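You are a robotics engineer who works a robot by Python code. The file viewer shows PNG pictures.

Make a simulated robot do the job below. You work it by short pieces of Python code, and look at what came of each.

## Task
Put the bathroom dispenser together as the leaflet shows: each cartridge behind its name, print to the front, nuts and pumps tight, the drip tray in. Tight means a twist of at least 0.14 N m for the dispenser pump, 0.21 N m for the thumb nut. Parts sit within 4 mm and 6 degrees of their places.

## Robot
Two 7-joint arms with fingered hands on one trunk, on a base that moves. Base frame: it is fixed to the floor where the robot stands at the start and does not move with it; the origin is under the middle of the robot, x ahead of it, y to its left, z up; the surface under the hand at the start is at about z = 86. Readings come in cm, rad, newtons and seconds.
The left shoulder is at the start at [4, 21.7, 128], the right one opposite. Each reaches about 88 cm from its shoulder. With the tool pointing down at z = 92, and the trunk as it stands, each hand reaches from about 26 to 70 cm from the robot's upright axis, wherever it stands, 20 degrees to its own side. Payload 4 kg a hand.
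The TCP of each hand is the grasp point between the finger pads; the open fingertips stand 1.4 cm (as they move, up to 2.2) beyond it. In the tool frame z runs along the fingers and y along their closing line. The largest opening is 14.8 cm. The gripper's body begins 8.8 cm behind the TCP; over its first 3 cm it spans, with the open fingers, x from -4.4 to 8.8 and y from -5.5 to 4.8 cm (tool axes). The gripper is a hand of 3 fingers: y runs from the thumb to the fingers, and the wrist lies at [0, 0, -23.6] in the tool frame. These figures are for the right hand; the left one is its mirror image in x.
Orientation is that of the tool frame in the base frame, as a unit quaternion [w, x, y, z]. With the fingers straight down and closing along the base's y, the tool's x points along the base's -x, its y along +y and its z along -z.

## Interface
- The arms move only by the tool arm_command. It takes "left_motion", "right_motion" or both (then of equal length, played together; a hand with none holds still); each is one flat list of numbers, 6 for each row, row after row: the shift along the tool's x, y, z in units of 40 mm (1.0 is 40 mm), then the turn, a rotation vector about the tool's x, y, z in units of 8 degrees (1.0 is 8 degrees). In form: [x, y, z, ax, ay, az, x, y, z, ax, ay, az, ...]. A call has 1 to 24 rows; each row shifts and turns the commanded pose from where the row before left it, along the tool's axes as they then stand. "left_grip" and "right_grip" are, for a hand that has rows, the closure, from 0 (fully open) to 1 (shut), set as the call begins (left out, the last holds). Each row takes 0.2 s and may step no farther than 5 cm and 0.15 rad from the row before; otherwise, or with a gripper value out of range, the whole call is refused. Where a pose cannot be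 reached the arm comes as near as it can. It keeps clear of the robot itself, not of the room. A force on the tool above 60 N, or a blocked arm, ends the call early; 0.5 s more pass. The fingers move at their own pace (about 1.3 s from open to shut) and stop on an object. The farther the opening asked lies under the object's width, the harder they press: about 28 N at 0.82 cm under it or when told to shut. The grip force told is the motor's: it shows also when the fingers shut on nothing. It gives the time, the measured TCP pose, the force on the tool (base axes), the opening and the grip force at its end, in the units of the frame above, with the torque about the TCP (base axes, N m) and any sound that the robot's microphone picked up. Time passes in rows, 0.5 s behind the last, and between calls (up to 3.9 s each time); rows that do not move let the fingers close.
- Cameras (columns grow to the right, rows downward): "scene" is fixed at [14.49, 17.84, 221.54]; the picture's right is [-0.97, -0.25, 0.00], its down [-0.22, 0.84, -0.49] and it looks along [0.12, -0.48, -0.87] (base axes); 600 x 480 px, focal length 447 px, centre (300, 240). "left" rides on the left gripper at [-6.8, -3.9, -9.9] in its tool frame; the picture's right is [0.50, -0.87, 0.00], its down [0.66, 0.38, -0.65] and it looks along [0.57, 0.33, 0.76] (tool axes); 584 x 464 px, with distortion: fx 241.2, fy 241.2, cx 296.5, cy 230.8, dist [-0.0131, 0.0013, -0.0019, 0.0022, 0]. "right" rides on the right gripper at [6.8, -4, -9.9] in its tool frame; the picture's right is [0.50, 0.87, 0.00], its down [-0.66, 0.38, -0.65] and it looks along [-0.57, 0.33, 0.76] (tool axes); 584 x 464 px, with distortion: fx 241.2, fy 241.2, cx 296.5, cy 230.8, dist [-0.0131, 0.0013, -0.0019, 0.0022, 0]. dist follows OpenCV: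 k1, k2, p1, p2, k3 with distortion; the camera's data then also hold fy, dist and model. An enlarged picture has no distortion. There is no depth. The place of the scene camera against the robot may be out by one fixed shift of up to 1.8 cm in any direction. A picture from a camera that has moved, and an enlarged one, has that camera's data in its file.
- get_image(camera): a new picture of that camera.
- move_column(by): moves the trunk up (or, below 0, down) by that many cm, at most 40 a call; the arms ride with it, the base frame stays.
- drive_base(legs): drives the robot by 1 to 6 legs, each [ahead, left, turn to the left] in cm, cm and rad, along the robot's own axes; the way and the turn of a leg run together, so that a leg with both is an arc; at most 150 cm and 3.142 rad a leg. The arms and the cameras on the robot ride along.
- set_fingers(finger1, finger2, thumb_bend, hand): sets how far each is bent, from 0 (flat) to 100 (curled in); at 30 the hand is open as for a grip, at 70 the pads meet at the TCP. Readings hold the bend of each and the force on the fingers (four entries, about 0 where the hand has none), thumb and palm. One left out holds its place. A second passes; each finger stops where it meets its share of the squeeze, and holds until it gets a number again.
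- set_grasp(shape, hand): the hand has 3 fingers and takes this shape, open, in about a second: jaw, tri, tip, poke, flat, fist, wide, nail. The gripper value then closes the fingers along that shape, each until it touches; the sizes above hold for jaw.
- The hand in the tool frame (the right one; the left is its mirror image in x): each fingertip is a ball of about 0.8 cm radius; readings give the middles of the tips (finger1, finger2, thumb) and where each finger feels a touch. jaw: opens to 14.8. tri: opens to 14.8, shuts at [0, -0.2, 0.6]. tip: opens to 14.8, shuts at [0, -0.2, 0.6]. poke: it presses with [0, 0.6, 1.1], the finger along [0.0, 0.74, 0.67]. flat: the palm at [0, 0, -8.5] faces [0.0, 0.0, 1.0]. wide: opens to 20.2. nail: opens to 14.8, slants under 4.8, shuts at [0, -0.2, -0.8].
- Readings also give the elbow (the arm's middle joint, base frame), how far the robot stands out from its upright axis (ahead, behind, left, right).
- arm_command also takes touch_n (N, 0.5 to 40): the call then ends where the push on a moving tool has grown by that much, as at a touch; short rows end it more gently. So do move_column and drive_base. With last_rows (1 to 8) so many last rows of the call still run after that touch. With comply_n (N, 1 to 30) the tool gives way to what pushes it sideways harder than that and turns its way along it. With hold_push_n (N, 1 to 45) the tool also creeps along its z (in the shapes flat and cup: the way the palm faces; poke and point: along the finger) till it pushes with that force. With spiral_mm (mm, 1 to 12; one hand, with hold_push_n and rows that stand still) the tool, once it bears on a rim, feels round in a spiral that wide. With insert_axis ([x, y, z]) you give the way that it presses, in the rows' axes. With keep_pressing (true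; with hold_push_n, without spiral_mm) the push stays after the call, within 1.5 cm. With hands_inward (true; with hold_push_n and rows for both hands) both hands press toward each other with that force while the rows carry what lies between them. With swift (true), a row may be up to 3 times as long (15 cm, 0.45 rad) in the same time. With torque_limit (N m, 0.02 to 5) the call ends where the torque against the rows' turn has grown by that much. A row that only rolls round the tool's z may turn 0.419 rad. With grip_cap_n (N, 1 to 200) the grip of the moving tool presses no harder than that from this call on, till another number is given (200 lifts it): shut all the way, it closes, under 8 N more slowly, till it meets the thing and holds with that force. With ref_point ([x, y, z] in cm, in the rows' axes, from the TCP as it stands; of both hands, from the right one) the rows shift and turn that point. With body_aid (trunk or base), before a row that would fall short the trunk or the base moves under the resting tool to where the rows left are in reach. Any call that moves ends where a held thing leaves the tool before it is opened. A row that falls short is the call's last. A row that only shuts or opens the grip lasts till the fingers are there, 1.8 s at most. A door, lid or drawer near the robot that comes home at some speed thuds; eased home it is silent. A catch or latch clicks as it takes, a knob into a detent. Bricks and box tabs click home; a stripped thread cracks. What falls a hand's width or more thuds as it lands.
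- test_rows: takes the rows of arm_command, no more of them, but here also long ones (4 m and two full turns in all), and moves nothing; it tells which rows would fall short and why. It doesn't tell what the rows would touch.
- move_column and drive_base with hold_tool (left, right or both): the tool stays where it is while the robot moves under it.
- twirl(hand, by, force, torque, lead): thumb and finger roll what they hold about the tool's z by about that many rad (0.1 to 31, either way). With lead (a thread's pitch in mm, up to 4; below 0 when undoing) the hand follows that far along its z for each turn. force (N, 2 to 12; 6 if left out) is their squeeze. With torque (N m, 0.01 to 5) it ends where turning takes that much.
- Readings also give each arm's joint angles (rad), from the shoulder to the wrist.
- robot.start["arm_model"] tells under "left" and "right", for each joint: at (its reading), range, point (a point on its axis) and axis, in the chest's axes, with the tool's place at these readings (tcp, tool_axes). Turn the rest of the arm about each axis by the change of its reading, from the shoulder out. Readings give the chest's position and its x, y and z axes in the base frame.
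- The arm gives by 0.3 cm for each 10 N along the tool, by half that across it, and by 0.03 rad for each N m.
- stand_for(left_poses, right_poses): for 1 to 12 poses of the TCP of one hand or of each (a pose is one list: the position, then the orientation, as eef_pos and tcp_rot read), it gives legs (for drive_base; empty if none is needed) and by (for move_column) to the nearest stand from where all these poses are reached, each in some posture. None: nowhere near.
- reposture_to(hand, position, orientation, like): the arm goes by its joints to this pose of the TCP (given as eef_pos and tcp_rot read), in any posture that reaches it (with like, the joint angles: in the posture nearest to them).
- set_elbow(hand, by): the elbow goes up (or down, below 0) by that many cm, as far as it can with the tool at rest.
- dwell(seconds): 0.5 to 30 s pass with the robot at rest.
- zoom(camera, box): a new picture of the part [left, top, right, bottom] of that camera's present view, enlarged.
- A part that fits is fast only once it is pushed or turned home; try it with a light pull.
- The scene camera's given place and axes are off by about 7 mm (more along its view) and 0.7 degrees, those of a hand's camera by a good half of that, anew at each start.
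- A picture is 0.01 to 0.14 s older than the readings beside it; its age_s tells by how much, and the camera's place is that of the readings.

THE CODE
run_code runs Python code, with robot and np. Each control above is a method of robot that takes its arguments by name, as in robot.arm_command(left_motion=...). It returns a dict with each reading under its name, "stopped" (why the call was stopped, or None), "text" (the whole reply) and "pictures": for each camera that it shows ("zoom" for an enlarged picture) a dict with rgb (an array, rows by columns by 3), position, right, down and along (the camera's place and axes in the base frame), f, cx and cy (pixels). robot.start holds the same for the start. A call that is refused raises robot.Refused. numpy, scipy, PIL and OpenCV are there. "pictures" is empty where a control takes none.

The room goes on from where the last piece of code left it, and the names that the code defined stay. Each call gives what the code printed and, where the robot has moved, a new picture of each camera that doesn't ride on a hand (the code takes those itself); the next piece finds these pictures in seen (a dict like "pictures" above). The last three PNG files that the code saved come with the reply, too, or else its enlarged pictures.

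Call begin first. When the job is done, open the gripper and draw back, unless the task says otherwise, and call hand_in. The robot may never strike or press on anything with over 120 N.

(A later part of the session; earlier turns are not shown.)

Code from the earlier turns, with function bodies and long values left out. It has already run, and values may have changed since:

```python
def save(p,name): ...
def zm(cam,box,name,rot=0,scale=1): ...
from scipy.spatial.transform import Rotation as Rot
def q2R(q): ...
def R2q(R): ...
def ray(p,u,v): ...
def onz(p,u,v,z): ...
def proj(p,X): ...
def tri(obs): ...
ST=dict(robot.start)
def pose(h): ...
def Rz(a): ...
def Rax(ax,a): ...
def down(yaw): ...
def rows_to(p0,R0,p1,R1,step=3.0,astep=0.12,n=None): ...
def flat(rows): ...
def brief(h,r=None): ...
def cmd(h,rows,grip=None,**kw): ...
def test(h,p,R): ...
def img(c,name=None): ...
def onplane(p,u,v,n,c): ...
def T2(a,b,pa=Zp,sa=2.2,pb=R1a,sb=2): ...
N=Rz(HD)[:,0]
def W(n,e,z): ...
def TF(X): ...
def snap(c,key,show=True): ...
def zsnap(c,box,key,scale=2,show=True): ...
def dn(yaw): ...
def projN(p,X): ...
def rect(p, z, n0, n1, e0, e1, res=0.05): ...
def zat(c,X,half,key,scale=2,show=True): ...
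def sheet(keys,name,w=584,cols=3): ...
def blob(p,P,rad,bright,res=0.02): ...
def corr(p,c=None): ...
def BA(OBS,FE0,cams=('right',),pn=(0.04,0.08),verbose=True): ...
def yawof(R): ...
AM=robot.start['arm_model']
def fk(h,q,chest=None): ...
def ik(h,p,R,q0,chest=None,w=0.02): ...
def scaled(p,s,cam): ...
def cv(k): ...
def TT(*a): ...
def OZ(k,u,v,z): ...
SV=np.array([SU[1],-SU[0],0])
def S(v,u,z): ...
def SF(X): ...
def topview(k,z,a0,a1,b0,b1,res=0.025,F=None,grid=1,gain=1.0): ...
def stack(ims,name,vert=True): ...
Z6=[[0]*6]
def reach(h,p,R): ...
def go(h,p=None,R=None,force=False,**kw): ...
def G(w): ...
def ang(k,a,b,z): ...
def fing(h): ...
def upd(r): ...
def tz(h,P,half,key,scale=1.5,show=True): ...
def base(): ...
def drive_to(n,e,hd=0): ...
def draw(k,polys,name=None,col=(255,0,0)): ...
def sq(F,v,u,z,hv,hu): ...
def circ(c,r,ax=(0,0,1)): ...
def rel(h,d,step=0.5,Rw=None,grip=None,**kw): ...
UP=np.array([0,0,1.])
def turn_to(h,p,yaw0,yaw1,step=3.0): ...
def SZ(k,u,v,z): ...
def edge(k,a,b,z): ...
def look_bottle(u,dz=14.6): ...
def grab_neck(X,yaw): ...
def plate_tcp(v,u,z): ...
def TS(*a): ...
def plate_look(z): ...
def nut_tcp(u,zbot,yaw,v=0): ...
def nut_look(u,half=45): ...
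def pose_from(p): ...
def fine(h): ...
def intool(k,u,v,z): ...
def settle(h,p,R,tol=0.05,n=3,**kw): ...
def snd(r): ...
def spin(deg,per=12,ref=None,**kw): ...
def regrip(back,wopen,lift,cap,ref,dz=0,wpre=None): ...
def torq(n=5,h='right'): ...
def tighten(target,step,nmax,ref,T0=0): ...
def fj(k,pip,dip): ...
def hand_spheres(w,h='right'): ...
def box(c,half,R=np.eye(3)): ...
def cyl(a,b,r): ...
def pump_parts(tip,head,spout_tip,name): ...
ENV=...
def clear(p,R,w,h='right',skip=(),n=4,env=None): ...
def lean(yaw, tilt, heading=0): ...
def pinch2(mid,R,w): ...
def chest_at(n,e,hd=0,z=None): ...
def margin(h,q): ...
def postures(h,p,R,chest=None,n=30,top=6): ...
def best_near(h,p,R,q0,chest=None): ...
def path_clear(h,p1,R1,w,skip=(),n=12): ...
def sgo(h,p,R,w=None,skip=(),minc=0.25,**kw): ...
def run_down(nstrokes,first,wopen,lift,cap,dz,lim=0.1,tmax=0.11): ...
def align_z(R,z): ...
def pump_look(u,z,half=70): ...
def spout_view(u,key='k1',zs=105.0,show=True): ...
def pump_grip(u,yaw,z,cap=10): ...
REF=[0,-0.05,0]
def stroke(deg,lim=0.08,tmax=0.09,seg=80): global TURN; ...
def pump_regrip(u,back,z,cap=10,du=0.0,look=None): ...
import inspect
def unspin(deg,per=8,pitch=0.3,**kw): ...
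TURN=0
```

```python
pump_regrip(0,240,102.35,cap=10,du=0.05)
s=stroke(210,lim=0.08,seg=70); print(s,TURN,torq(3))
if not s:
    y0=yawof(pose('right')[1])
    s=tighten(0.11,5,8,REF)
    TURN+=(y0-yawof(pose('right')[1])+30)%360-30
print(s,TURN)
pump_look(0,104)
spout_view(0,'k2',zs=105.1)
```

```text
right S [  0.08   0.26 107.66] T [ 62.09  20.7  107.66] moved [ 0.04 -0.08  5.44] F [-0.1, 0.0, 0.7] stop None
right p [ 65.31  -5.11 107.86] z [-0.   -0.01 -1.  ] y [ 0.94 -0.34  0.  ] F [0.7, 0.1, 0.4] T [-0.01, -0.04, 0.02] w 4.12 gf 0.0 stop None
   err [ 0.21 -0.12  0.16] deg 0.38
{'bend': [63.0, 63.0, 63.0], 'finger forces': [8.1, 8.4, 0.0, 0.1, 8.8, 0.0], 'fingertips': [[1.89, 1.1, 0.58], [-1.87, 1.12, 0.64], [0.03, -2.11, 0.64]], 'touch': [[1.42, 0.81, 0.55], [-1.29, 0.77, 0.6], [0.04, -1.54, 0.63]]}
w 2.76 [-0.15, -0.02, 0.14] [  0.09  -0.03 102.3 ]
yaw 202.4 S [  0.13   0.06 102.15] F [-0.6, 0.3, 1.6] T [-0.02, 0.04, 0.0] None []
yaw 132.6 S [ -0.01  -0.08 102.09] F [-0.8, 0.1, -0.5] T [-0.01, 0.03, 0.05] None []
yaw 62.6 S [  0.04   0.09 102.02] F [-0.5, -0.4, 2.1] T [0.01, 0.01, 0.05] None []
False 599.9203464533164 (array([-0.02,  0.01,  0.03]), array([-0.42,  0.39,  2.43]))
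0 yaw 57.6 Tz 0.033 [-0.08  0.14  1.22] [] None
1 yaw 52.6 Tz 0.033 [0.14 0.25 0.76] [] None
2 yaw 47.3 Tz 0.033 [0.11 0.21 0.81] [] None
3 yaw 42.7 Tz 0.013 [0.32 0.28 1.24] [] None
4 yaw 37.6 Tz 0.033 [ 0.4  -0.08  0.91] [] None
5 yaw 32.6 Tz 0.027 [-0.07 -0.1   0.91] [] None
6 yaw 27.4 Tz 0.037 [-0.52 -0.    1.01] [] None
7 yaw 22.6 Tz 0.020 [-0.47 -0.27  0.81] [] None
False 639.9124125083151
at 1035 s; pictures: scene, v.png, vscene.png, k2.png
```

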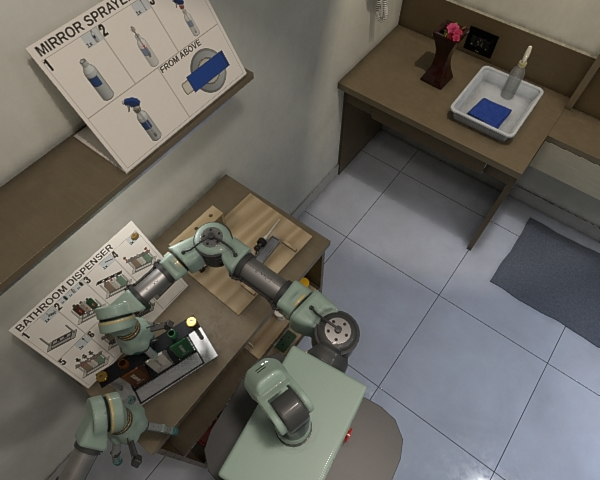

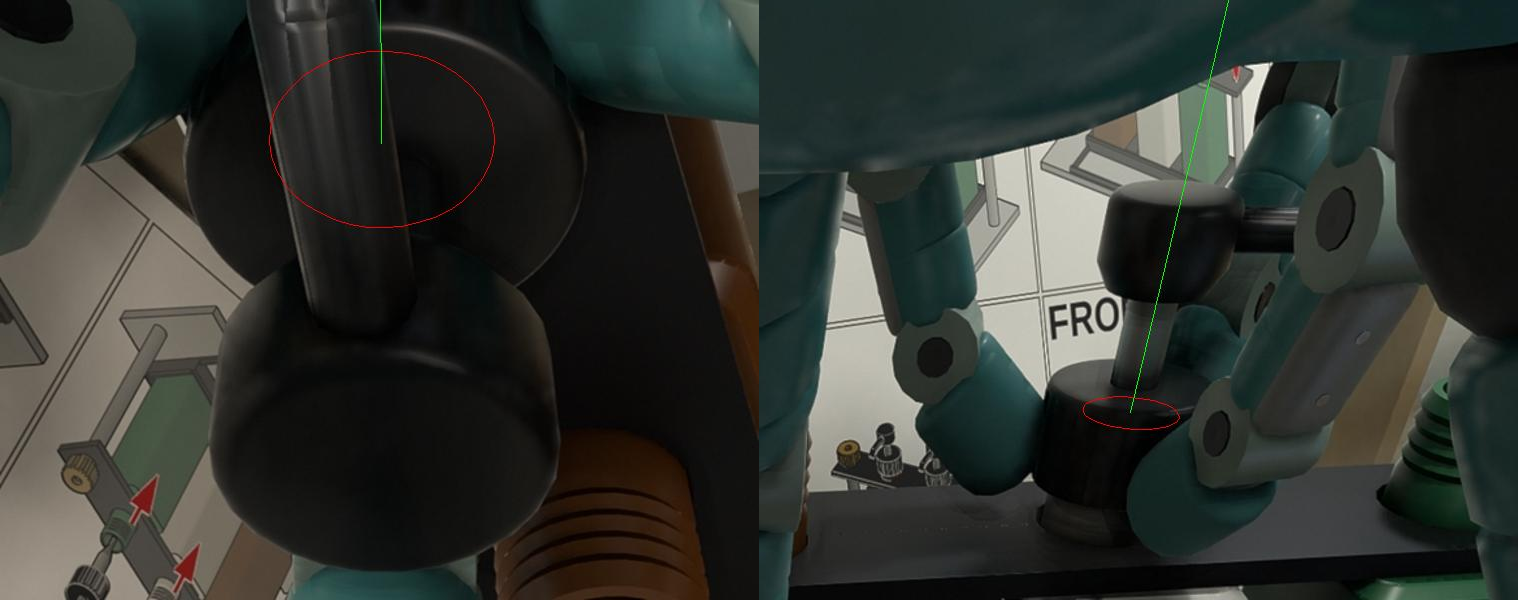

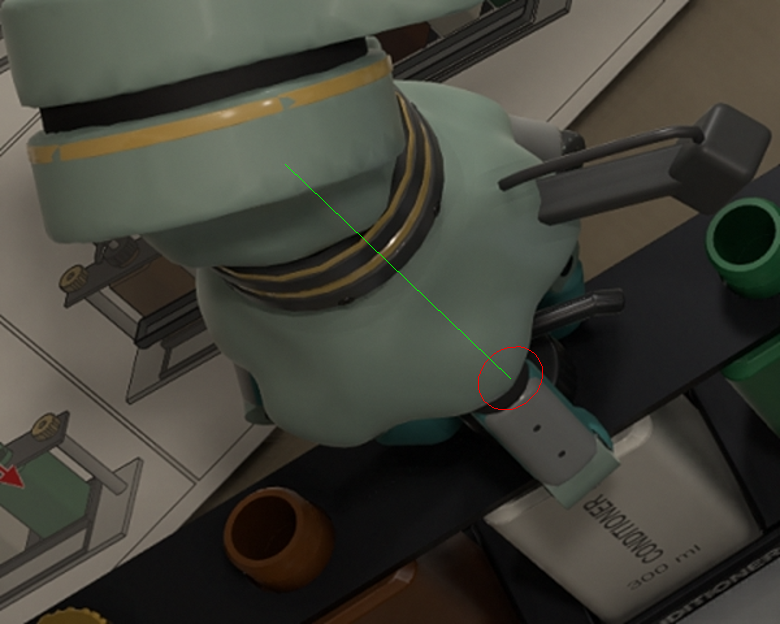

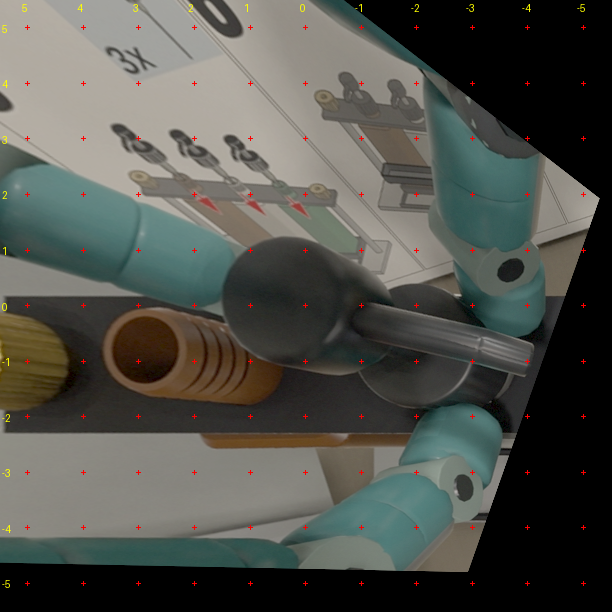

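```python
pump_regrip(0,124,102.2,cap=18,du=0.05)
s=stroke(56,lim=0.08,seg=56); print(s,TURN,torq(3))
y0=yawof(pose('right')[1])
s=tighten(0.11,4,8,REF)
if s and torq(4)[0][2]<0.19: s=tighten(0.19,2,6,REF)
TURN+=(y0-yawof(pose('right')[1])+30)%360-30
print(s,TURN,torq(6))
pump_look(0,104)
spout_view(0,'k2',zs=105.0)
```

```text
right S [  0.13  -0.05 107.53] T [ 62.05  20.39 107.53] moved [-0.06 -0.1   5.44] F [0.4, -0.1, -0.2] stop None
right p [ 65.2   -5.05 107.63] z [ 0.  0. -1.] y [-0.83 -0.55 -0.  ] F [-0.2, -0.3, -1.0] T [0.0, -0.03, -0.03] w 4.25 gf 0.0 stop None
   err [ 0.1  -0.06 -0.07] deg 0.30
{'bend': [64.0, 64.0, 62.0], 'finger forces': [13.5, 13.2, 0.0, 0.0, 13.9, 0.0], 'fingertips': [[1.77, 1.09, 0.4], [-1.72, 1.15, 0.36], [-0.01, -2.15, 0.42]], 'touch': [[1.28, 0.79, 0.4], [-1.46, 0.8, 0.41], [-0.03, -1.51, 0.45]]}
w 3.17 [-0.43, 0.26, 0.4] [  0.02   0.11 102.29]
yaw 90.4 S [  0.01   0.06 102.23] F [0.0, -0.8, 0.6] T [-0.04, 0.0, 0.05] None []
False 695.8752850329214 (array([-0.02,  0.01,  0.04]), array([-0.31, -0.34,  0.68]))
0 yaw 86.7 Tz 0.037 [-1.07 -0.29  0.78] [] None
1 yaw 82.5 Tz 0.067 [-1.66 -0.48  3.16] [] None
2 yaw 78.9 Tz 0.081 [-0.69 -0.25  0.69] [] None
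3 yaw 74.7 Tz 0.126 [-0.78 -0.49  0.75] [] None
0 yaw 72.8 Tz 0.130 [-0.79 -0.16  0.76] [] None
1 yaw 70.8 Tz 0.133 [-0.02 -0.15  0.69] [] None
2 yaw 68.8 Tz 0.177 [-0.18 -0.57  0.78] [] None
3 yaw 66.9 Tz 0.172 [ 0.38 -0.56  0.87] [] None
4 yaw 65.0 Tz 0.188 [-0.29 -0.1   0.86] [] None
5 yaw 62.8 Tz 0.210 [ 0.65 -0.18  1.07] [] None
True 723.4724439264954 (array([-0.  , -0.03,  0.21]), array([ 0.64, -0.01,  0.86]))
at 1094 s; pictures: scene, v.png, vscene.png, k2.png
```

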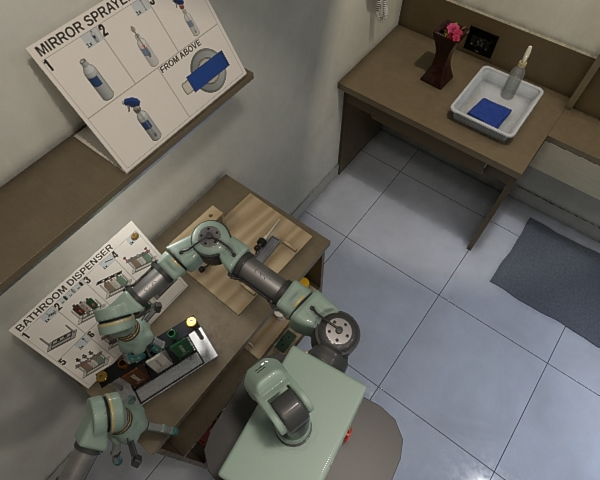

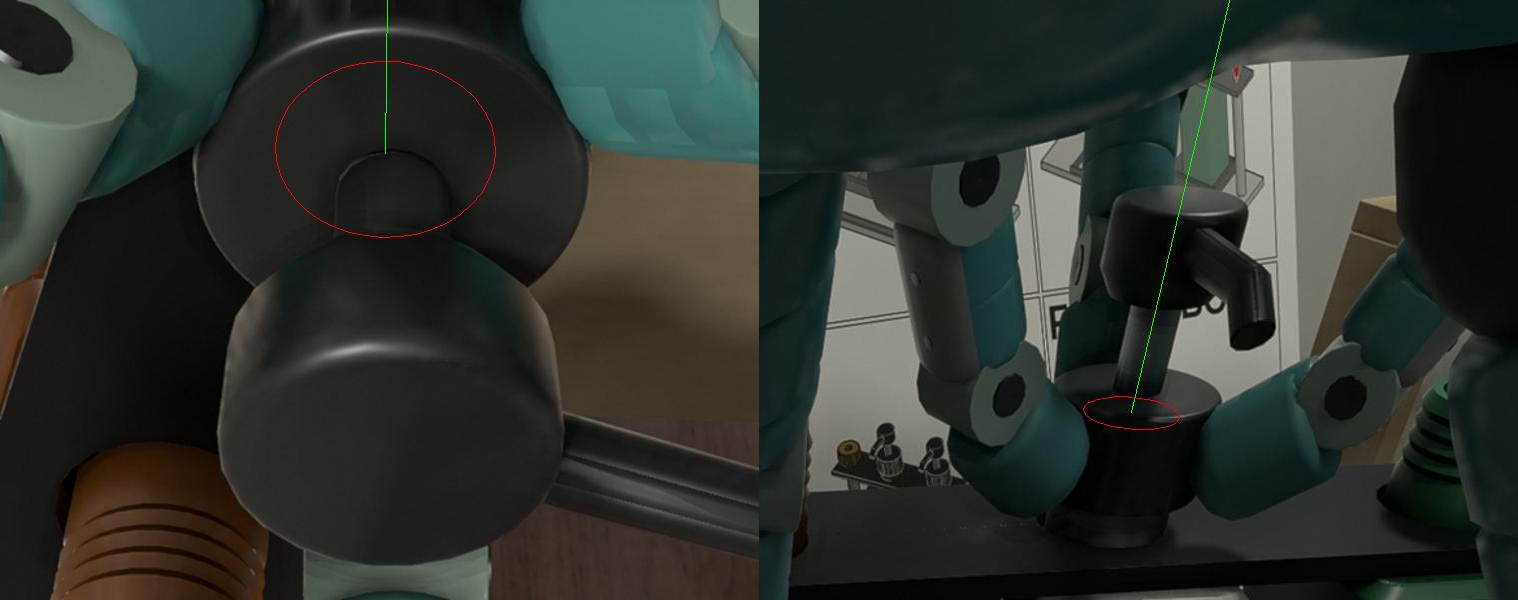

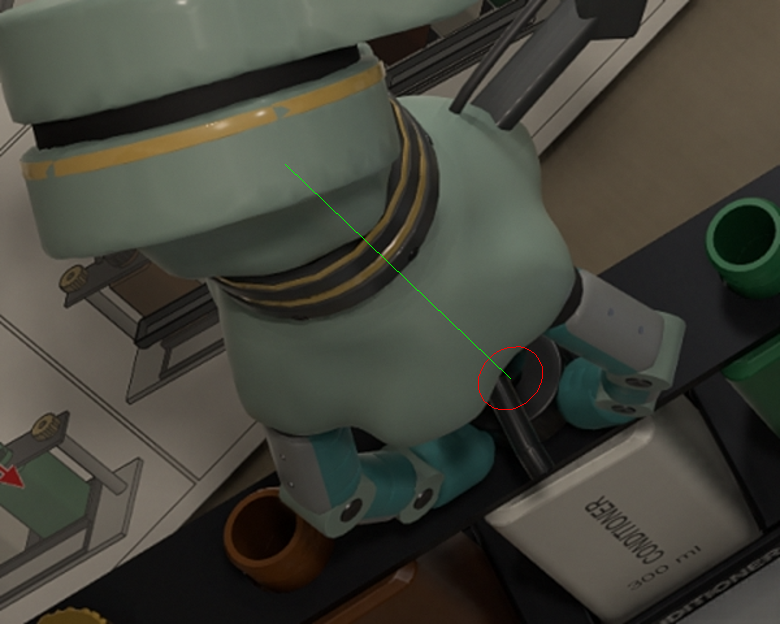

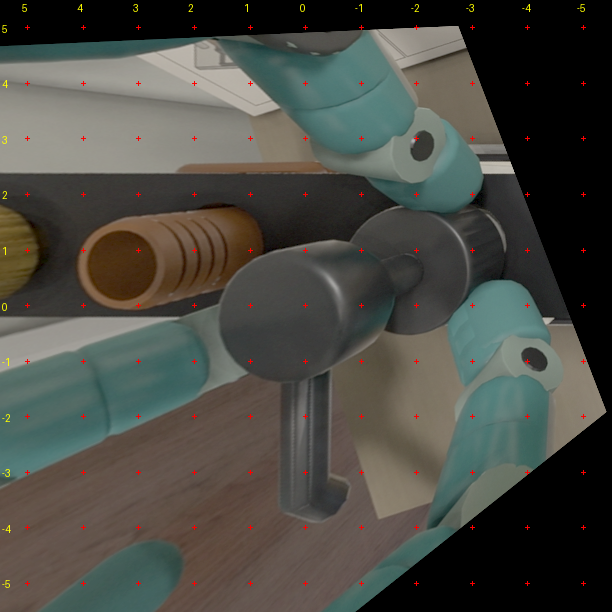

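```python
cmd('right',Z6*3,G(4.3))
r=rel('right',UP*(107.9-pose('right')[0][2]),step=1.3)
spout_view(0,'k2',zs=105.0)
print(ENV.keys() if isinstance(ENV,dict) else ENV)
```

```text
right S [ -0.     0.02 107.97] T [ 61.94  20.5  107.97] moved [0.06 0.   5.77] F [0.1, -0.3, 0.0] stop None
dict_keys(['board', 'table', 'racktop', 'legR', 'legL', 'shelf', 'wall', 'door', 'leaflet', 'tray', 'bat1', 'bat2', 'Btube', 'Bbody', 'Bcollar', 'Bstem', 'Bhead', 'Bspout', 'Bspout2', 'Ctube', 'Cbody', 'Ccollar', 'Cstem', 'Chead', 'Cspout', 'Cspout2', 'sbase', 'bottles', 'plate', 'rim', 'post-13.5', 'nut-13.5', 'post13.5', 'nut13.5', 'neck-7.4', 'neck0', 'neck7.4'])
at 1097 s; pictures: scene, k2.png
```

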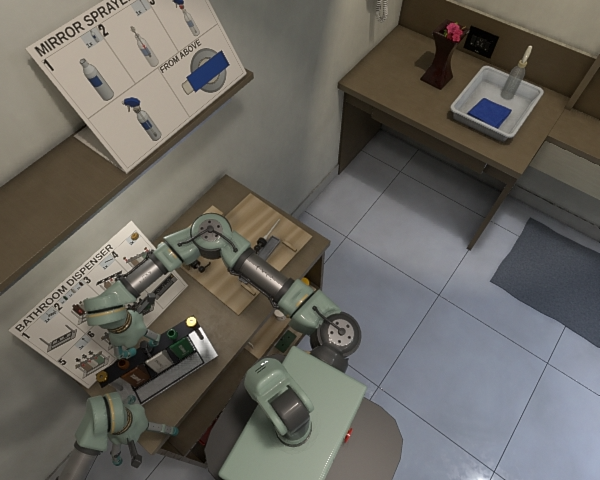

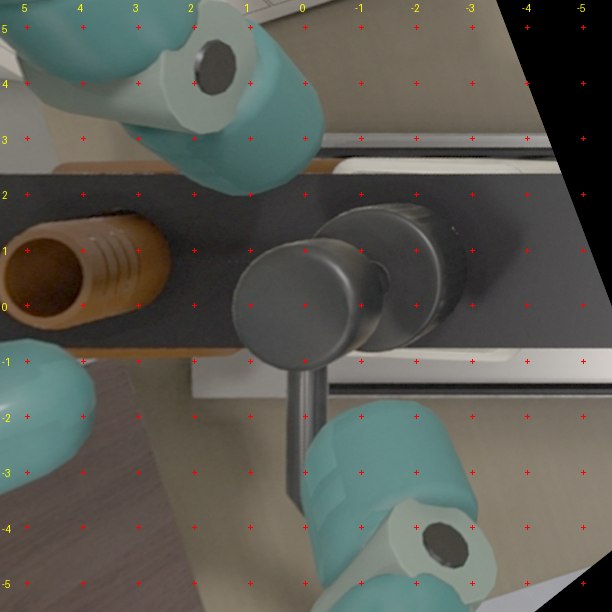

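```python
ENV.update(pump_parts(S(0,0,104.9-16.1),S(0,0,104.9),S(-4,0,104.5),'A'))
print(ST['right_joint_angles'] if 'right_joint_angles' in ST else [k for k in ST if 'right' in k])
print(np.array(AM['right']['range']))
def horiz(hd):
    z=Rz(hd)@SV; x=UP.astype(float); return np.column_stack([x,np.cross(z,x),z])
tipB=W(65.65,-41.25,87.11); headB=W(62.85,-25.82,90.9); aB=(headB-tipB)/np.linalg.norm(headB-tipB)
def pencil(a):
    z=-UP-a*(-UP@a); z=z/np.linalg.norm(z); return np.column_stack([a,np.cross(z,a),z])
RB=pencil(aB); pB=headB-aB*3.05-RB[:,2]*0.6
print(yawof(RB), clear(pB,RB,5.5,n=8))
for b in [(12,-9,8),(12,-17,0),(8,-12,8),(4,-10,0)]:
    print('B base',b); postures('right',pB,RB,chest_at(*b),n=14,top=3)
for b in [(12,14,8),(4,20,0),(-2,25,-10),(0,35,-18),(4,10,8)]:
  for hd in (0,30):
    print('ins base',b,hd); postures('right',S(-0.6,-7.4,110),horiz(hd),chest_at(*b),n=10,top=3)
```

```text
['right_eef_pos', 'right_tcp_rot', 'right_force', 'right_ft_torque', 'right_grip_width', 'right_finger_force', 'right_shape', 'right_bend', 'right_finger forces', 'right_fingertips', 'right_joint angles', 'right_elbow', "right joints allow a turn about the tool's z of", 'right hand out of reach, approached as far as the arm can', 'right_mean force', 'stopped in row 12 (right hand)', 'stopped in row 10 (right hand)', 'stopped in row 9 (right hand)', 'stopped in row 13 (right hand)', 'stopped in row 7 (right hand)', 'stopped in row 6 (right hand)', 'stopped in row 4 (right hand)', 'stopped in row 11 (right hand)', 'stopped in row 17 (right hand)']
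[[-1.15  2.97]
 [-0.4   2.57]
 [-2.57  2.57]
 [ 0.03  2.51]
 [-2.86  2.86]
 [-2.86  2.86]
 [-3.    3.  ]]
-79.71476082397672 [(-0.12, 'Bhead', 'f0_0tip'), (0.3, 'Bbody', 'f1_0tip'), (0.66, 'Bspout', 'f0_0tip'), (0.75, 'Bstem', 'f0_0tip'), (0.84, 'Btube', 'f1_0tip'), (1.03, 'tray', 'f2_0tip'), (1.17, 'Bcollar', 'f2_0tip'), (1.76, 'board', 'f1_0tip')]
B base (12, -9, 8)
[ 1.18  0.94 -1.36  1.71  1.99 -1.6   1.16] m 0.81 elbow [ 44.81 -54.05 116.56]
[ 0.77  0.77 -0.69  1.71  2.   -2.15  1.36] m 0.71 elbow [ 42.79 -50.76 107.05]
[ 1.56  0.92 -1.93  1.71 -1.77  1.23 -2.81] m 0.19 elbow [ 46.66 -53.43 123.77]
B base (12, -17, 0)
[ 1.35  0.58 -1.59  1.57  1.99 -1.5   1.22] m 0.87 elbow [ 47.25 -55.94 118.09]
[ 0.94  0.46 -0.89  1.57  1.93 -2.16  1.44] m 0.70 elbow [ 44.28 -52.39 106.63]
[ 1.55  0.55 -1.92  1.58 -1.74  1.22 -2.71] m 0.30 elbow [ 48.44 -55.05 123.54]
B base (8, -12, 8)
[ 1.07  0.77 -1.11  1.53  1.98 -1.82  1.2 ] m 0.88 elbow [ 43.11 -52.4  112.69]
[ 1.55  0.79 -1.92  1.53 -1.71  1.25 -2.87] m 0.13 elbow [ 45.57 -52.49 123.53]
[ 0.89  0.67 -0.78  1.53 -2.64  2.12  2.99] m 0.01 elbow [ 42.09 -50.16 107.94]
B base (4, -10, 0)
[ 1.23  0.51 -1.26  1.13  2.02 -1.78  0.93] m 0.84 elbow [ 39.44 -46.86 114.78]
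[ 1.03  0.4  -0.76  1.13  1.85 -2.16  1.05] m 0.70 elbow [ 38.48 -43.75 109.16]
[ 1.53  0.51 -1.93  1.13  2.33 -1.34  0.7 ] m 0.54 elbow [ 41.07 -46.68 122.85]
ins base (12, 14, 8) 0
[ 0.43 -0.03 -1.07  2.17  1.08  2.24 -1.59] m 0.35 elbow [34.84 -0.75 92.6 ]
[ 0.59  0.04 -1.22  2.17 -0.07 -2.65 -2.75] m 0.21 elbow [39.79 -2.49 95.27]
ins base (12, 14, 8) 30
[ 0.31  0.25 -0.91  2.49  1.9   1.64 -1.34] m 0.03 elbow [ 32.4  -11.64  91.34]
[ 0.93  0.45 -1.6   2.49  0.23 -2.42 -2.49] m 0.03 elbow [ 47.76 -15.87 104.54]
[ 0.12  0.07 -0.69  2.49 -0.29 -1.37  2.43] m 0.03 elbow [25.59 -6.37 88.99]
ins base (4, 20, 0) 0
[ 0.69  0.14 -1.12  2.04  1.48  2.21 -1.32] m 0.47 elbow [32.24 -3.69 97.76]
[ 0.29 -0.2  -0.65  2.04 -0.7  -1.43  2.65] m 0.20 elbow [20.43  7.48 91.75]
ins base (4, 20, 0) 30
[ 1.05  0.58 -1.53  2.27  2.12  1.75 -0.62] m 0.24 elbow [ 35.75 -19.07 109.17]
[ 0.3   0.16 -0.55  2.27 -0.01 -1.18  2.38] m 0.24 elbow [21.22 -5.56 91.14]
ins base (-2, 25, -10) 0
[ 1.13  0.18 -1.53  1.81  0.33 -2.18 -2.43] m 0.57 elbow [ 30.05  -6.1  109.79]
[ 0.44 -0.22 -0.61  1.81 -0.6  -1.24  2.63] m 0.19 elbow [16.73  9.62 94.1 ]
ins base (-2, 25, -10) 30
[ 1.39  0.48 -1.85  1.97 -0.01 -1.41 -2.45] m 0.54 elbow [ 28.04 -16.64 118.23]
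[ 0.52  0.18 -0.62  1.97  0.1  -0.94  2.36] m 0.54 elbow [17.02 -4.88 94.73]
[ 1.13  0.51 -1.51  1.97  2.38  1.26 -0.35] m 0.48 elbow [ 25.27 -16.93 111.13]
ins base (0, 35, -18) 0
[ 0.83  0.24 -1.14  1.89  2.06  1.66 -0.87] m 0.62 elbow [ 21.41  -0.87 101.75]
[ 1.2   0.31 -1.61  1.89  0.26 -1.95 -2.47] m 0.53 elbow [ 26.07  -4.72 112.11]
ins base (0, 35, -18) 30
[ 0.54  0.28 -0.57  1.94  0.36 -0.78  2.15] m 0.57 elbow [13.93 -0.93 95.88]
[ 0.97  0.59 -1.26  1.94  2.59  0.85 -0.41] m 0.27 elbow [ 17.22 -11.76 107.83]
ins base (4, 10, 8) 0
[ 0.66 -0.04 -1.07  1.87  1.29  2.25 -1.39] m 0.36 elbow [33.45 -3.54 97.11]
[ 0.79  0.02 -1.22  1.87  0.11 -2.55 -2.59] m 0.32 elbow [ 37.08  -5.08 100.1 ]
[ 0.33 -0.31 -0.68  1.87 -0.88 -1.53  2.8 ] m 0.09 elbow [22.09  3.97 93.37]
ins base (4, 10, 8) 30
[ 0.63  0.3  -1.05  2.21  2.    1.68 -1.07] m 0.31 elbow [ 33.92 -15.83  97.06]
[ 1.2   0.4  -1.72  2.21  0.34 -2.21 -2.33] m 0.31 elbow [ 44.37 -17.7  112.14]
[ 0.3   0.01 -0.63  2.21 -0.26 -1.27  2.46] m 0.31 elbow [23.72 -7.41 90.87]
at 1097 s; pictures: none, as the robot has not moved
```

```python
print(ST['right_joint angles'],ST['left_joint angles'])
rel('right',UP*3,step=1.5)
sgo('left',W(44,42,113),dn(190),step=3)
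y=(yawof(pose('right')[1])+60)%360-60
print(path_clear('right',W(57,0,112),dn(y),4.3))
turn_to('right',W(57,0,112),y,170)
print(ST['right_joint angles'])
drive_to(9,-12,8)
print(TF(pose('right')[0]),TF(pose('left')[0]),ST['right_joint angles'])
```

```text
[1.803, 0.22, -1.691, 1.536, -1.927, 1.831, 1.333] [1.314, 0.7, -1.243, 2.232, -2.47, 2.29, 2.176]
right S [  0.09   0.04 110.9 ] T [ 62.04  20.5  110.9 ] moved [ 0.09 -0.04  2.93] F [0.0, -0.3, -0.1] stop None
clear (6.74, 'bottles', 'f1_0tip', 0.0)
left p [ 56.84  21.7  113.01] z [ 0.  0. -1.] y [-0.22 -0.98 -0.  ] F [0.3, 0.0, -0.8] T [0.0, 0.01, -0.02] w 14.81 gf 0.1 stop None
   err [ 0.04 -0.07  0.01] deg 0.13
(4.13, 'Ahead', 'f1_0tip', 0.09)
right p [ 52.54 -22.1  111.89] z [ 0.  0. -1.] y [-0.54 -0.84 -0.  ] F [-0.9, -0.3, 1.0] T [0.01, 0.0, 0.0] w 4.39 gf 0.0 stop None
   err [-0.04 -0.1  -0.11] deg 0.31
[2.058, 0.78, -1.857, 2.032, -1.794, 1.78, -0.625]
base [  8.61 -11.89   7.8 ] None [53.2, 27.6, 55.1, 52.5]
[ 53.89 -26.38 111.83] [ 40.82  15.18 113.13] [2.056, 0.778, -1.855, 2.032, -1.792, 1.78, -0.62]
at 1106 s; pictures: scene
```

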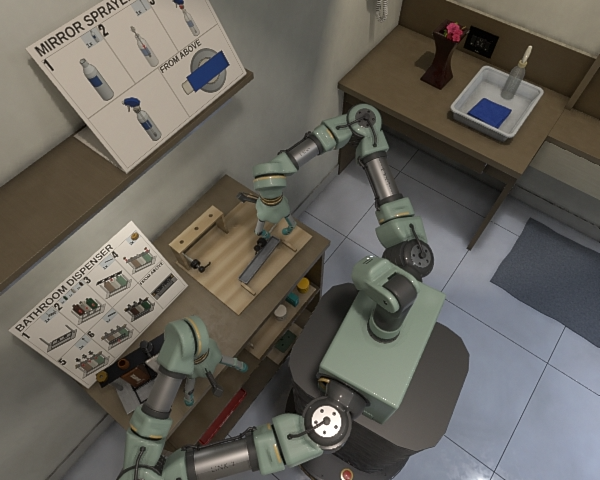

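```python
def track(h,q,way,n=8,verbose=True):
    # way: list of (p,R,chest)
    for (p0,R0,c0),(p1,R1,c1) in zip(way[:-1],way[1:]):
        rv=Rot.from_matrix(R0.T@R1).as_rotvec(); mm=9; em=0; jump=0
        for s in np.linspace(0,1,n+1)[1:]:
            q1,e=best_near(h,p0+(p1-p0)*s,R0@Rot.from_rotvec(rv*s).as_matrix(),q,c1); jump=max(jump,np.abs(q1-q).max()); q=q1
            mm=min(mm,margin(h,q).min()); em=max(em,e)
        if verbose: print(q.round(2),'m %.2f err %.2f jump %.2f'%(mm,em,jump),'elbow',TF(fk(h,q,c1)[2][3]))
    return q
c1=chest_at(8.6,-11.9,7.8); c2=chest_at(-1,-11.9,7.8)
def hz(hd): # horizontal pose, heading in table frame
    z=Rz(hd)@N; return np.column_stack([UP,np.cross(z,UP),z])
for q0 in ([1.07,0.77,-1.11,1.53,1.98,-1.82,1.2],[1.55,0.79,-1.92,1.53,-1.71,1.25,-2.87]):
    print('branch',q0)
    way=[(pB,RB,c1),(W(60,-28,112),dn(280),c1),(W(60,-28,114),dn(200),c1),(W(62,-28,118),lean(200,45,20),c1),(W(66,-26,120),hz(20),c1)]
    track('right',np.array(q0),way)
print(AM['right']['axis'],AM['right']['point'],AM['right']['at'])
```

```text
branch [1.07, 0.77, -1.11, 1.53, 1.98, -1.82, 1.2]
[ 2.    0.74 -1.86  1.76  2.46 -1.84  1.5 ] m 0.40 err 0.00 jump 0.27 elbow [ 44.7  -51.37 136.12]
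[ 2.19  0.68 -2.11  1.73  2.53 -1.67  2.74] m 0.26 err 0.00 jump 0.17 elbow [ 43.17 -50.02 141.09]
[ 2.28  1.04 -2.08  2.27  1.57 -1.17  2.99] m 0.01 err 1.11 jump 0.52 elbow [ 35.85 -60.2  137.49]
[ 0.44  0.3   0.01  2.44  0.79 -1.49  2.17] m 0.01 err 1.44 jump 1.03 elbow [ 34.3  -40.94  94.66]
branch [1.55, 0.79, -1.92, 1.53, -1.71, 1.25, -2.87]
[ 2.05  0.73 -1.94  1.76 -1.78  1.77 -2.79] m 0.19 err 0.00 jump 0.08 elbow [ 44.37 -51.1  137.37]
[ 1.99  0.74 -1.8   1.73 -1.88  1.93 -1.45] m 0.38 err 0.00 jump 0.17 elbow [ 44.69 -51.34 136.22]
[ 2.14  1.05 -1.9   2.31 -2.34  1.33 -0.77] m 0.21 err 0.00 jump 0.17 elbow [ 37.18 -60.09 135.3 ]
[ 0.38  0.29  0.16  2.36 -2.85  1.31 -1.98] m 0.01 err 3.41 jump 0.50 elbow [ 32.42 -41.4   93.69]
[[0.0, -1.0, 0.0022], [-0.9973, -0.0002, -0.0739], [-0.0318, -0.9018, 0.4311], [-0.0846, 0.4322, 0.8978], [0.9604, 0.2753, -0.042], [0.2624, 0.825, -0.5005], [0.0067, -0.0025, -1.0]] [[3.53, -14.36, 0.13], [3.53, -21.38, 0.14], [3.18, -31.26, 4.87], [5.36, -54.29, 16.16], [14.7, -54.42, 17.1], [32.84, -49.22, 16.31], [32.88, -49.24, 10.81]] [0.07034, 2.01568, 0.01798, 1.87221, -1.70396, 1.84411, 1.26624]
at 1106 s; pictures: none, as the robot has not moved
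```

```python
q0=np.array(ST['right_joint angles'])
pt=W(54,-30,112)
for yaw in (280,240):
    qs=postures('right',pt,dn(yaw),n=12,top=4)
q1,e=best_near('right',pt,dn(280),[1.3,0.77,-1.2,1.8,1.98,-1.82,1.2]); print(q1,e)
for s in np.linspace(0,1,9):
    p,R,pts=fk('right',q0+(q1-q0)*s); print(round(s,2),TF(p),TF(pts[5]),TF(pts[3]))
```

```text
[ 2.09  0.87 -1.9   2.03  2.46 -1.81  1.62] m 0.40 elbow [ 42.07 -55.24 136.73]
[ 2.1   0.86 -1.92  2.03 -1.8   1.79 -2.65] m 0.36 elbow [ 41.96 -55.18 137.07]
[-0.8   2.38  0.86  2.03  2.45 -1.49  1.39] m 0.19 elbow [ 40.17 -53.13 142.95]
[-0.79  2.38  0.85  2.03 -1.55  1.48 -2.62] m 0.18 elbow [ 40.09 -53.02 143.18]
[ 1.77  0.89 -1.47  2.03 -2.1   2.16 -2.07] m 0.49 elbow [ 43.91 -55.51 130.23]
[ 2.09  0.86 -1.91  2.03  2.46 -1.8   2.32] m 0.40 elbow [ 42.04 -55.22 136.84]
[-0.8   2.38  0.86  2.03  2.45 -1.49  2.09] m 0.19 elbow [ 40.17 -53.13 142.95]
[ 2.08  0.87 -1.9   2.03  2.46 -1.81  1.62] 0.0003021601195916178
0.0 [ 53.47 -26.21 112.11] [ 53.37 -26.3  135.68] [ 43.95 -52.57 137.18]
0.12 [ 48.47 -16.9  114.86] [ 53.47 -26.76 135.67] [ 43.72 -52.91 137.13]
0.25 [ 47.23  -8.89 122.28] [ 53.56 -27.22 135.67] [ 43.49 -53.25 137.08]
0.38 [ 51.98  -4.79 130.29] [ 53.65 -27.68 135.66] [ 43.26 -53.59 137.03]
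0.5 [ 60.73  -5.72 133.69] [ 53.73 -28.14 135.64] [ 43.03 -53.93 136.97]
0.62 [ 68.15 -10.73 130.15] [ 53.8  -28.61 135.63] [ 42.8  -54.26 136.91]
0.75 [ 69.39 -17.59 122.09] [ 53.87 -29.07 135.61] [ 42.56 -54.59 136.85]
0.88 [ 63.54 -24.3  114.71] [ 53.94 -29.53 135.59] [ 42.32 -54.92 136.78]
1.0 [ 54. -30. 112.] [ 54.   -30.   135.57] [ 42.07 -55.24 136.71]
at 1106 s; pictures: none, as the robot has not moved
```

```python
drive_to(3,-12,3)
p0,R0=pose('right'); print(TF(p0))
pt=W(49,-32,112)
q1,e=best_near('right',pt,dn(280),[1.3,0.77,-1.2,1.8,1.98,-1.82,1.2]); print(q1,e)
q1,e=ik('right',pt,dn(280),[1.4,0.77,-1.1,1.9,2.1,-2.1,1.5]); print(q1,e)
def quat(R):
    x,y,z,w=Rot.from_matrix(R).as_quat(); return [float(w),float(x),float(y),float(z)]
r=upd(robot.reposture_to(hand='right',position=[float(x) for x in pt],orientation=quat(dn(280)),like=[float(x) for x in q1]))
print(r['stopped'],snd(r),ST['right_joint angles'],TF(pose('right')[0]),TF(np.array(ST['right_elbow'])))
```

```text
base [  3.   -12.26   2.99] None [53.6, 27.6, 55.3, 52.3]
[ 47.3  -29.77 111.77]
[ 2.06  0.8  -1.89  1.94  2.46 -1.8   1.52] 0.00032390317895561184
[ 1.72  0.82 -1.41  1.95  2.56 -2.22  1.82] 2.406311267936275e-05
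None [] [1.74, 0.82, -1.426, 1.951, 2.566, -2.217, 1.827] [ 49.2  -31.99 112.01] [ 36.3  -56.5  129.77]
at 1116 s; pictures: scene
```

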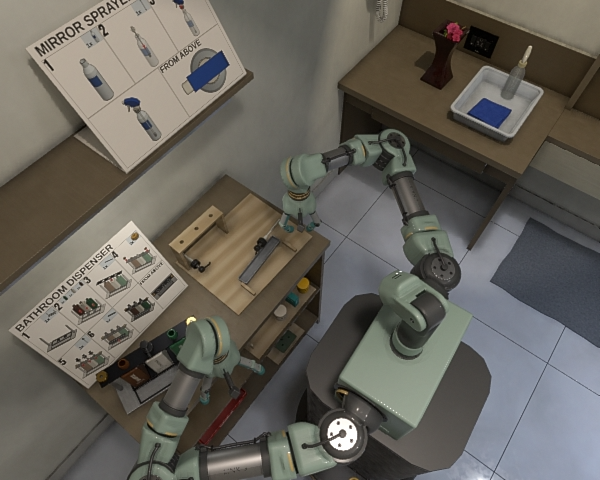

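```python
cmd('right',Z6*2,G(7.0),grip_cap_n=10)
sgo('right',pB-RB[:,2]*8,RB,step=2.5)
print(ST['right_joint angles'])
def pump_ov(head,a,sd=None):
    A=lambda s: head+a*(s-16.1)
    e1=np.cross(a,UP if abs(a[2])<0.9 else N); e1/=np.linalg.norm(e1); e2=np.cross(a,e1)
    ring=lambda s,r:([A(s)+r*(np.cos(t)*e1+np.sin(t)*e2) for t in np.linspace(0,2*np.pi,25)],(255,0,0))
    return [([A(0),A(16.7)],(0,255,0)),ring(0,0.28),ring(9.3,0.68),ring(12.15,1.55),ring(13.95,1.55),ring(15.5,1.1),ring(16.7,1.1)]
zat('right',headB-aB*5,110,'k1',1.5,False); draw('k1',pump_ov(headB,aB))
zat('scene',headB-aB*5,45,'k2',1.5,False); draw('k2',pump_ov(headB,aB))
```

```text
clear (6.39, 'Bhead', 'f0_0tip', 1.0)
right p [ 46.79 -53.07  98.45] z [ 0.04  0.23 -0.97] y [ 0.98 -0.21 -0.01] F [-1.4, 0.2, -0.1] T [0.0, -0.02, 0.02] w 7.09 gf 0.0 stop None
   err [-0.16 -0.13 -0.09] deg 0.36
[1.279, 0.6, -1.119, 1.25, 2.14, -2.028, 1.143]
at 1119 s; pictures: scene, k1.png, k2.png
```

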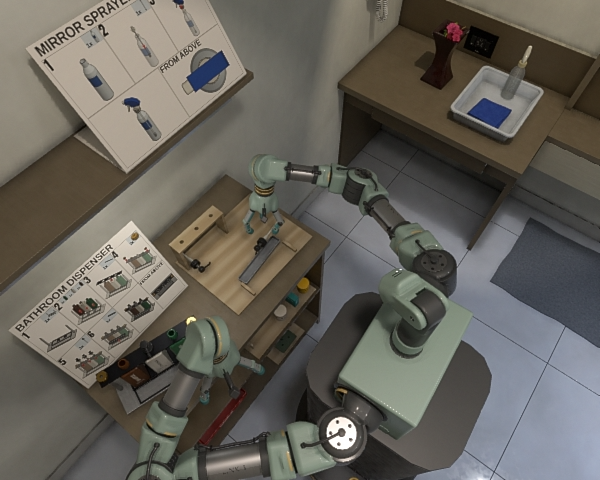

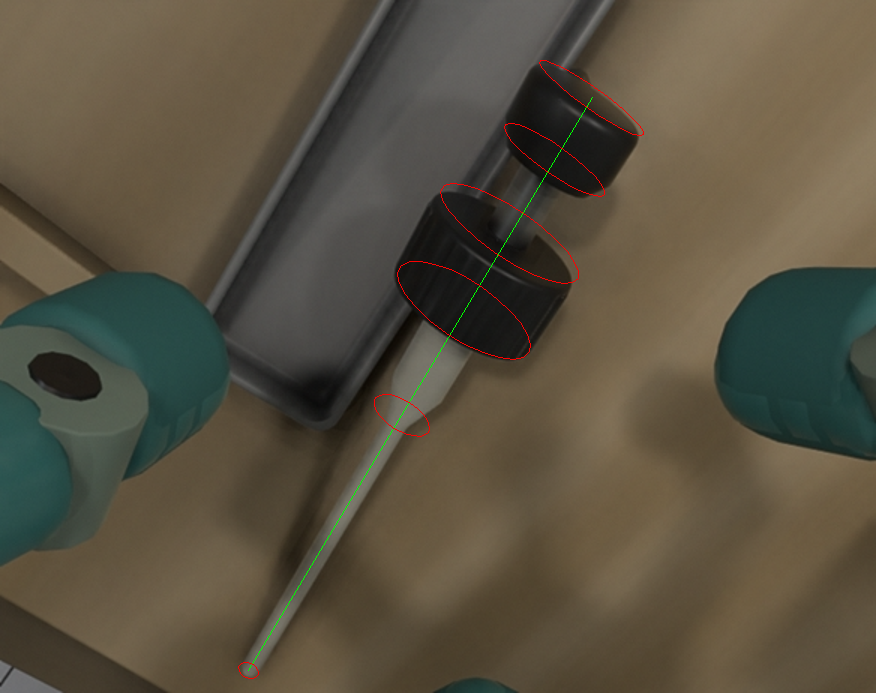

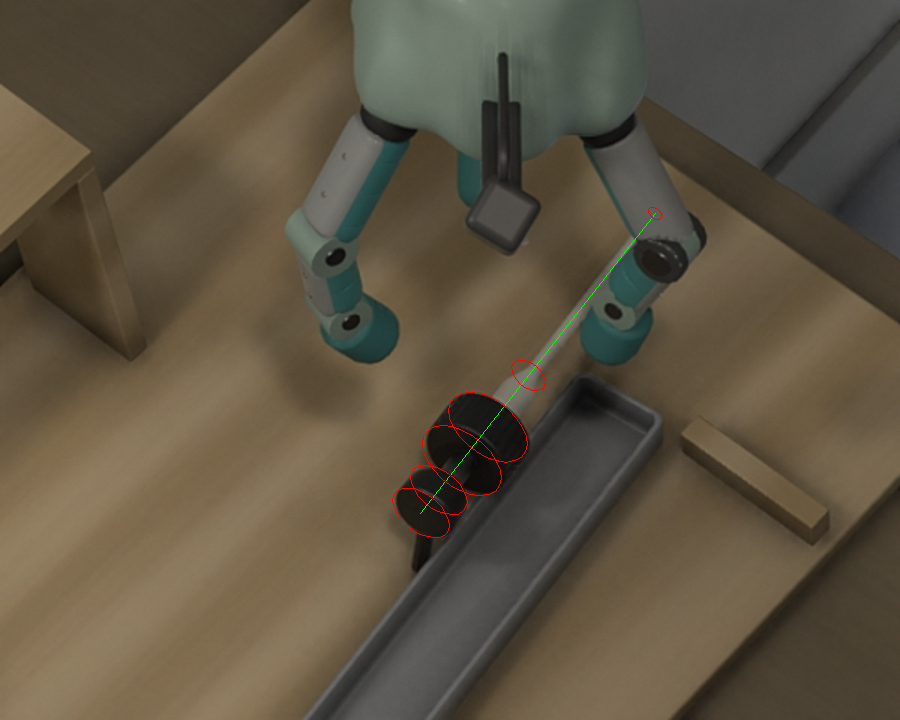

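```python
pG=headB-aB*3.05-RB[:,2]*0.55+RB[:,1]*0.5
print(clear(pG,RB,7.0,n=5))
r=sgo('right',pG-RB[:,2]*3,RB,step=1.5)
r=sgo('right',pG,RB,step=0.5,touch_n=2)
settle_src=inspect.getsource(settle); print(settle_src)
t,R=fine('right'); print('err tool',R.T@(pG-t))
bend=lambda w: 70-w*2.7
def setf(w1,w2,wt,h='right'):
    r=upd(robot.set_fingers(finger1=float(bend(w1)),finger2=float(bend(w2)),thumb_bend=float(bend(wt)),hand=h)); fing(h); return r
setf(5.6,4.6,4.8)
zat('right',headB-aB*4,110,'k1',1.5,False); draw('k1',pump_ov(headB,aB))
zat('scene',headB-aB*3,30,'k2',1.5,False); draw('k2',pump_ov(headB,aB))
```

```text
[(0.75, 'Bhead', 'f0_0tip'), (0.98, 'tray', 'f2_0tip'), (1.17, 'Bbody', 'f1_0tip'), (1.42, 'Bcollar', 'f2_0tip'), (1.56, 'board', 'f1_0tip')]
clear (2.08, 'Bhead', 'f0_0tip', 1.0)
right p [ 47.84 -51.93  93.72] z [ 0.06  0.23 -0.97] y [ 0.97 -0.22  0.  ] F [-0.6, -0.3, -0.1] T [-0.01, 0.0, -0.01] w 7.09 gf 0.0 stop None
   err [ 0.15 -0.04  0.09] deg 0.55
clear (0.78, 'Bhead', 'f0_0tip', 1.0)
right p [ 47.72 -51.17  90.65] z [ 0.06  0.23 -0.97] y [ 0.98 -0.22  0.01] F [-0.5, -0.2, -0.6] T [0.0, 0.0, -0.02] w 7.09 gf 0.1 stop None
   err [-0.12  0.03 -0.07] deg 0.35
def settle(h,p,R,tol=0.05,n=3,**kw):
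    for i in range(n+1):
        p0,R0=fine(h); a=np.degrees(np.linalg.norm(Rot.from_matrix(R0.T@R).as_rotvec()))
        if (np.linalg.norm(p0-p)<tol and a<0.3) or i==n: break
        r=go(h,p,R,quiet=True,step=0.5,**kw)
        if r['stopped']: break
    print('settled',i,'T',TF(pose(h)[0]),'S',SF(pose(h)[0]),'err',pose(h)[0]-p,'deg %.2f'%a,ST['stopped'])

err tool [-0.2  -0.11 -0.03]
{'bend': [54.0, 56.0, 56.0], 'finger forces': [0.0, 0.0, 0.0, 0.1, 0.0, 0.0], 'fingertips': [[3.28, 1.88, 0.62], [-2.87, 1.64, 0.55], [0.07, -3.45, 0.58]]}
at 1123 s; pictures: scene, k1.png, k2.png
```

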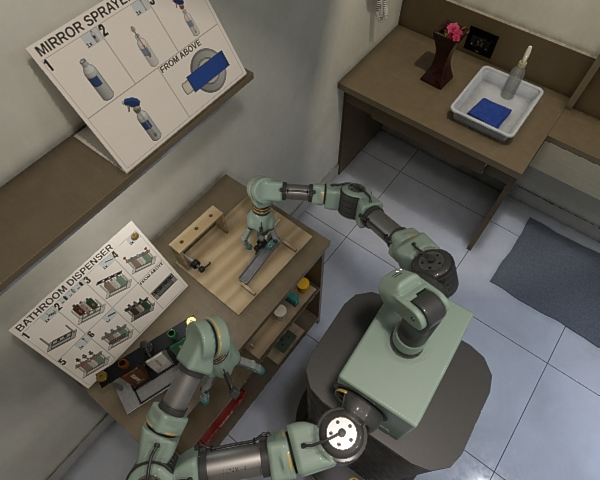

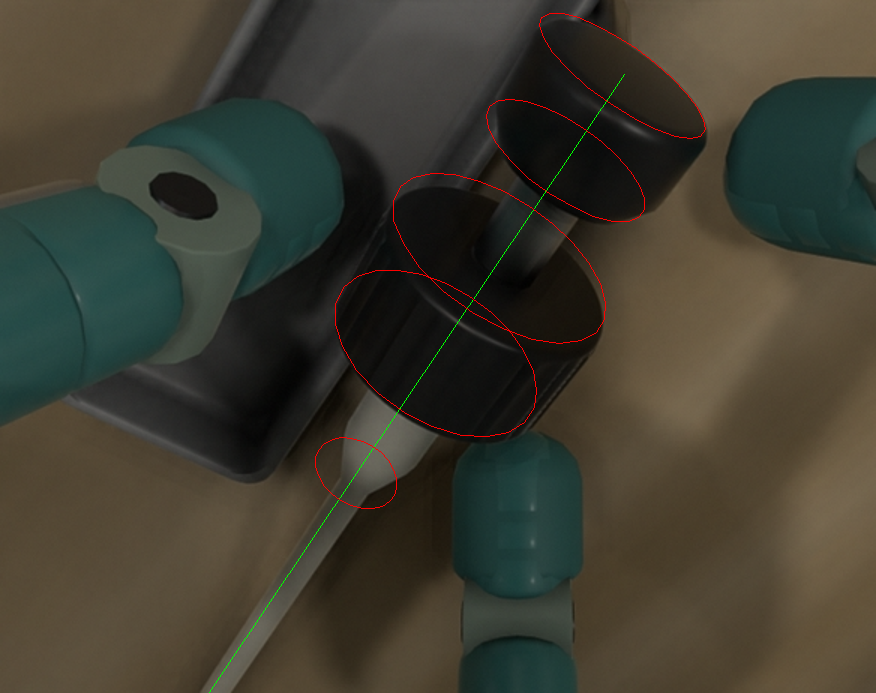

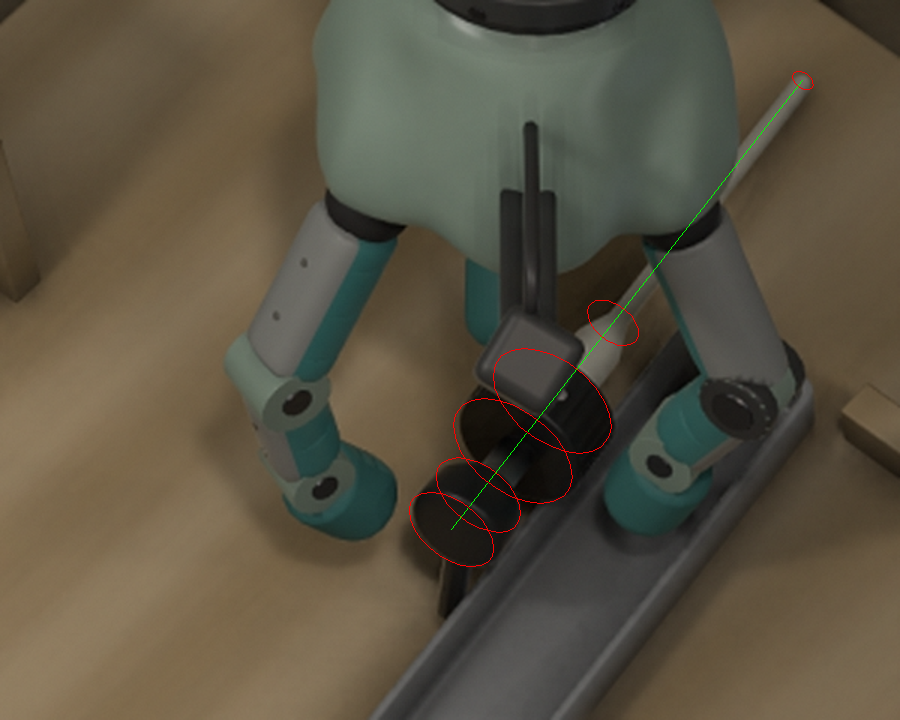

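```python
cmd('right',[[-0.2/4,0,0,0,0,0]]*2)
setf(3.6,3.2,4.3)
zat('right',headB-aB*4,110,'k3',1.2,False); draw('k3',pump_ov(headB,aB))
setf(0.5,0.5,2.5)
print(ST['right_force'],ST['right_finger_force'])
zat('right',headB-aB*4,110,'k1',1.5,False); draw('k1',pump_ov(headB,aB))
zat('scene',headB-aB*3,30,'k2',1.5,False); draw('k2',pump_ov(headB,aB))
```

```text
{'bend': [59.0, 61.0, 58.0], 'finger forces': [0.0, 0.1, 0.0, 0.1, 0.0, 0.0], 'fingertips': [[2.48, 1.39, 0.56], [-2.09, 1.18, 0.6], [0.03, -3.01, 0.51]]}
{'bend': [62.0, 62.0, 63.0], 'finger forces': [3.7, 3.1, 0.1, 0.1, 6.2, 0.1], 'fingertips': [[1.83, 1.12, 0.91], [-1.73, 1.31, 0.93], [-0.06, -1.98, 0.52]], 'touch': [[1.88, 1.14, 0.6], [-1.81, 0.7, 0.58], [0.01, -1.45, 0.48]]}
[0.2, -0.4, -0.9] 6.8
at 1126 s; pictures: scene, k3.png, k1.png, k2.png
```

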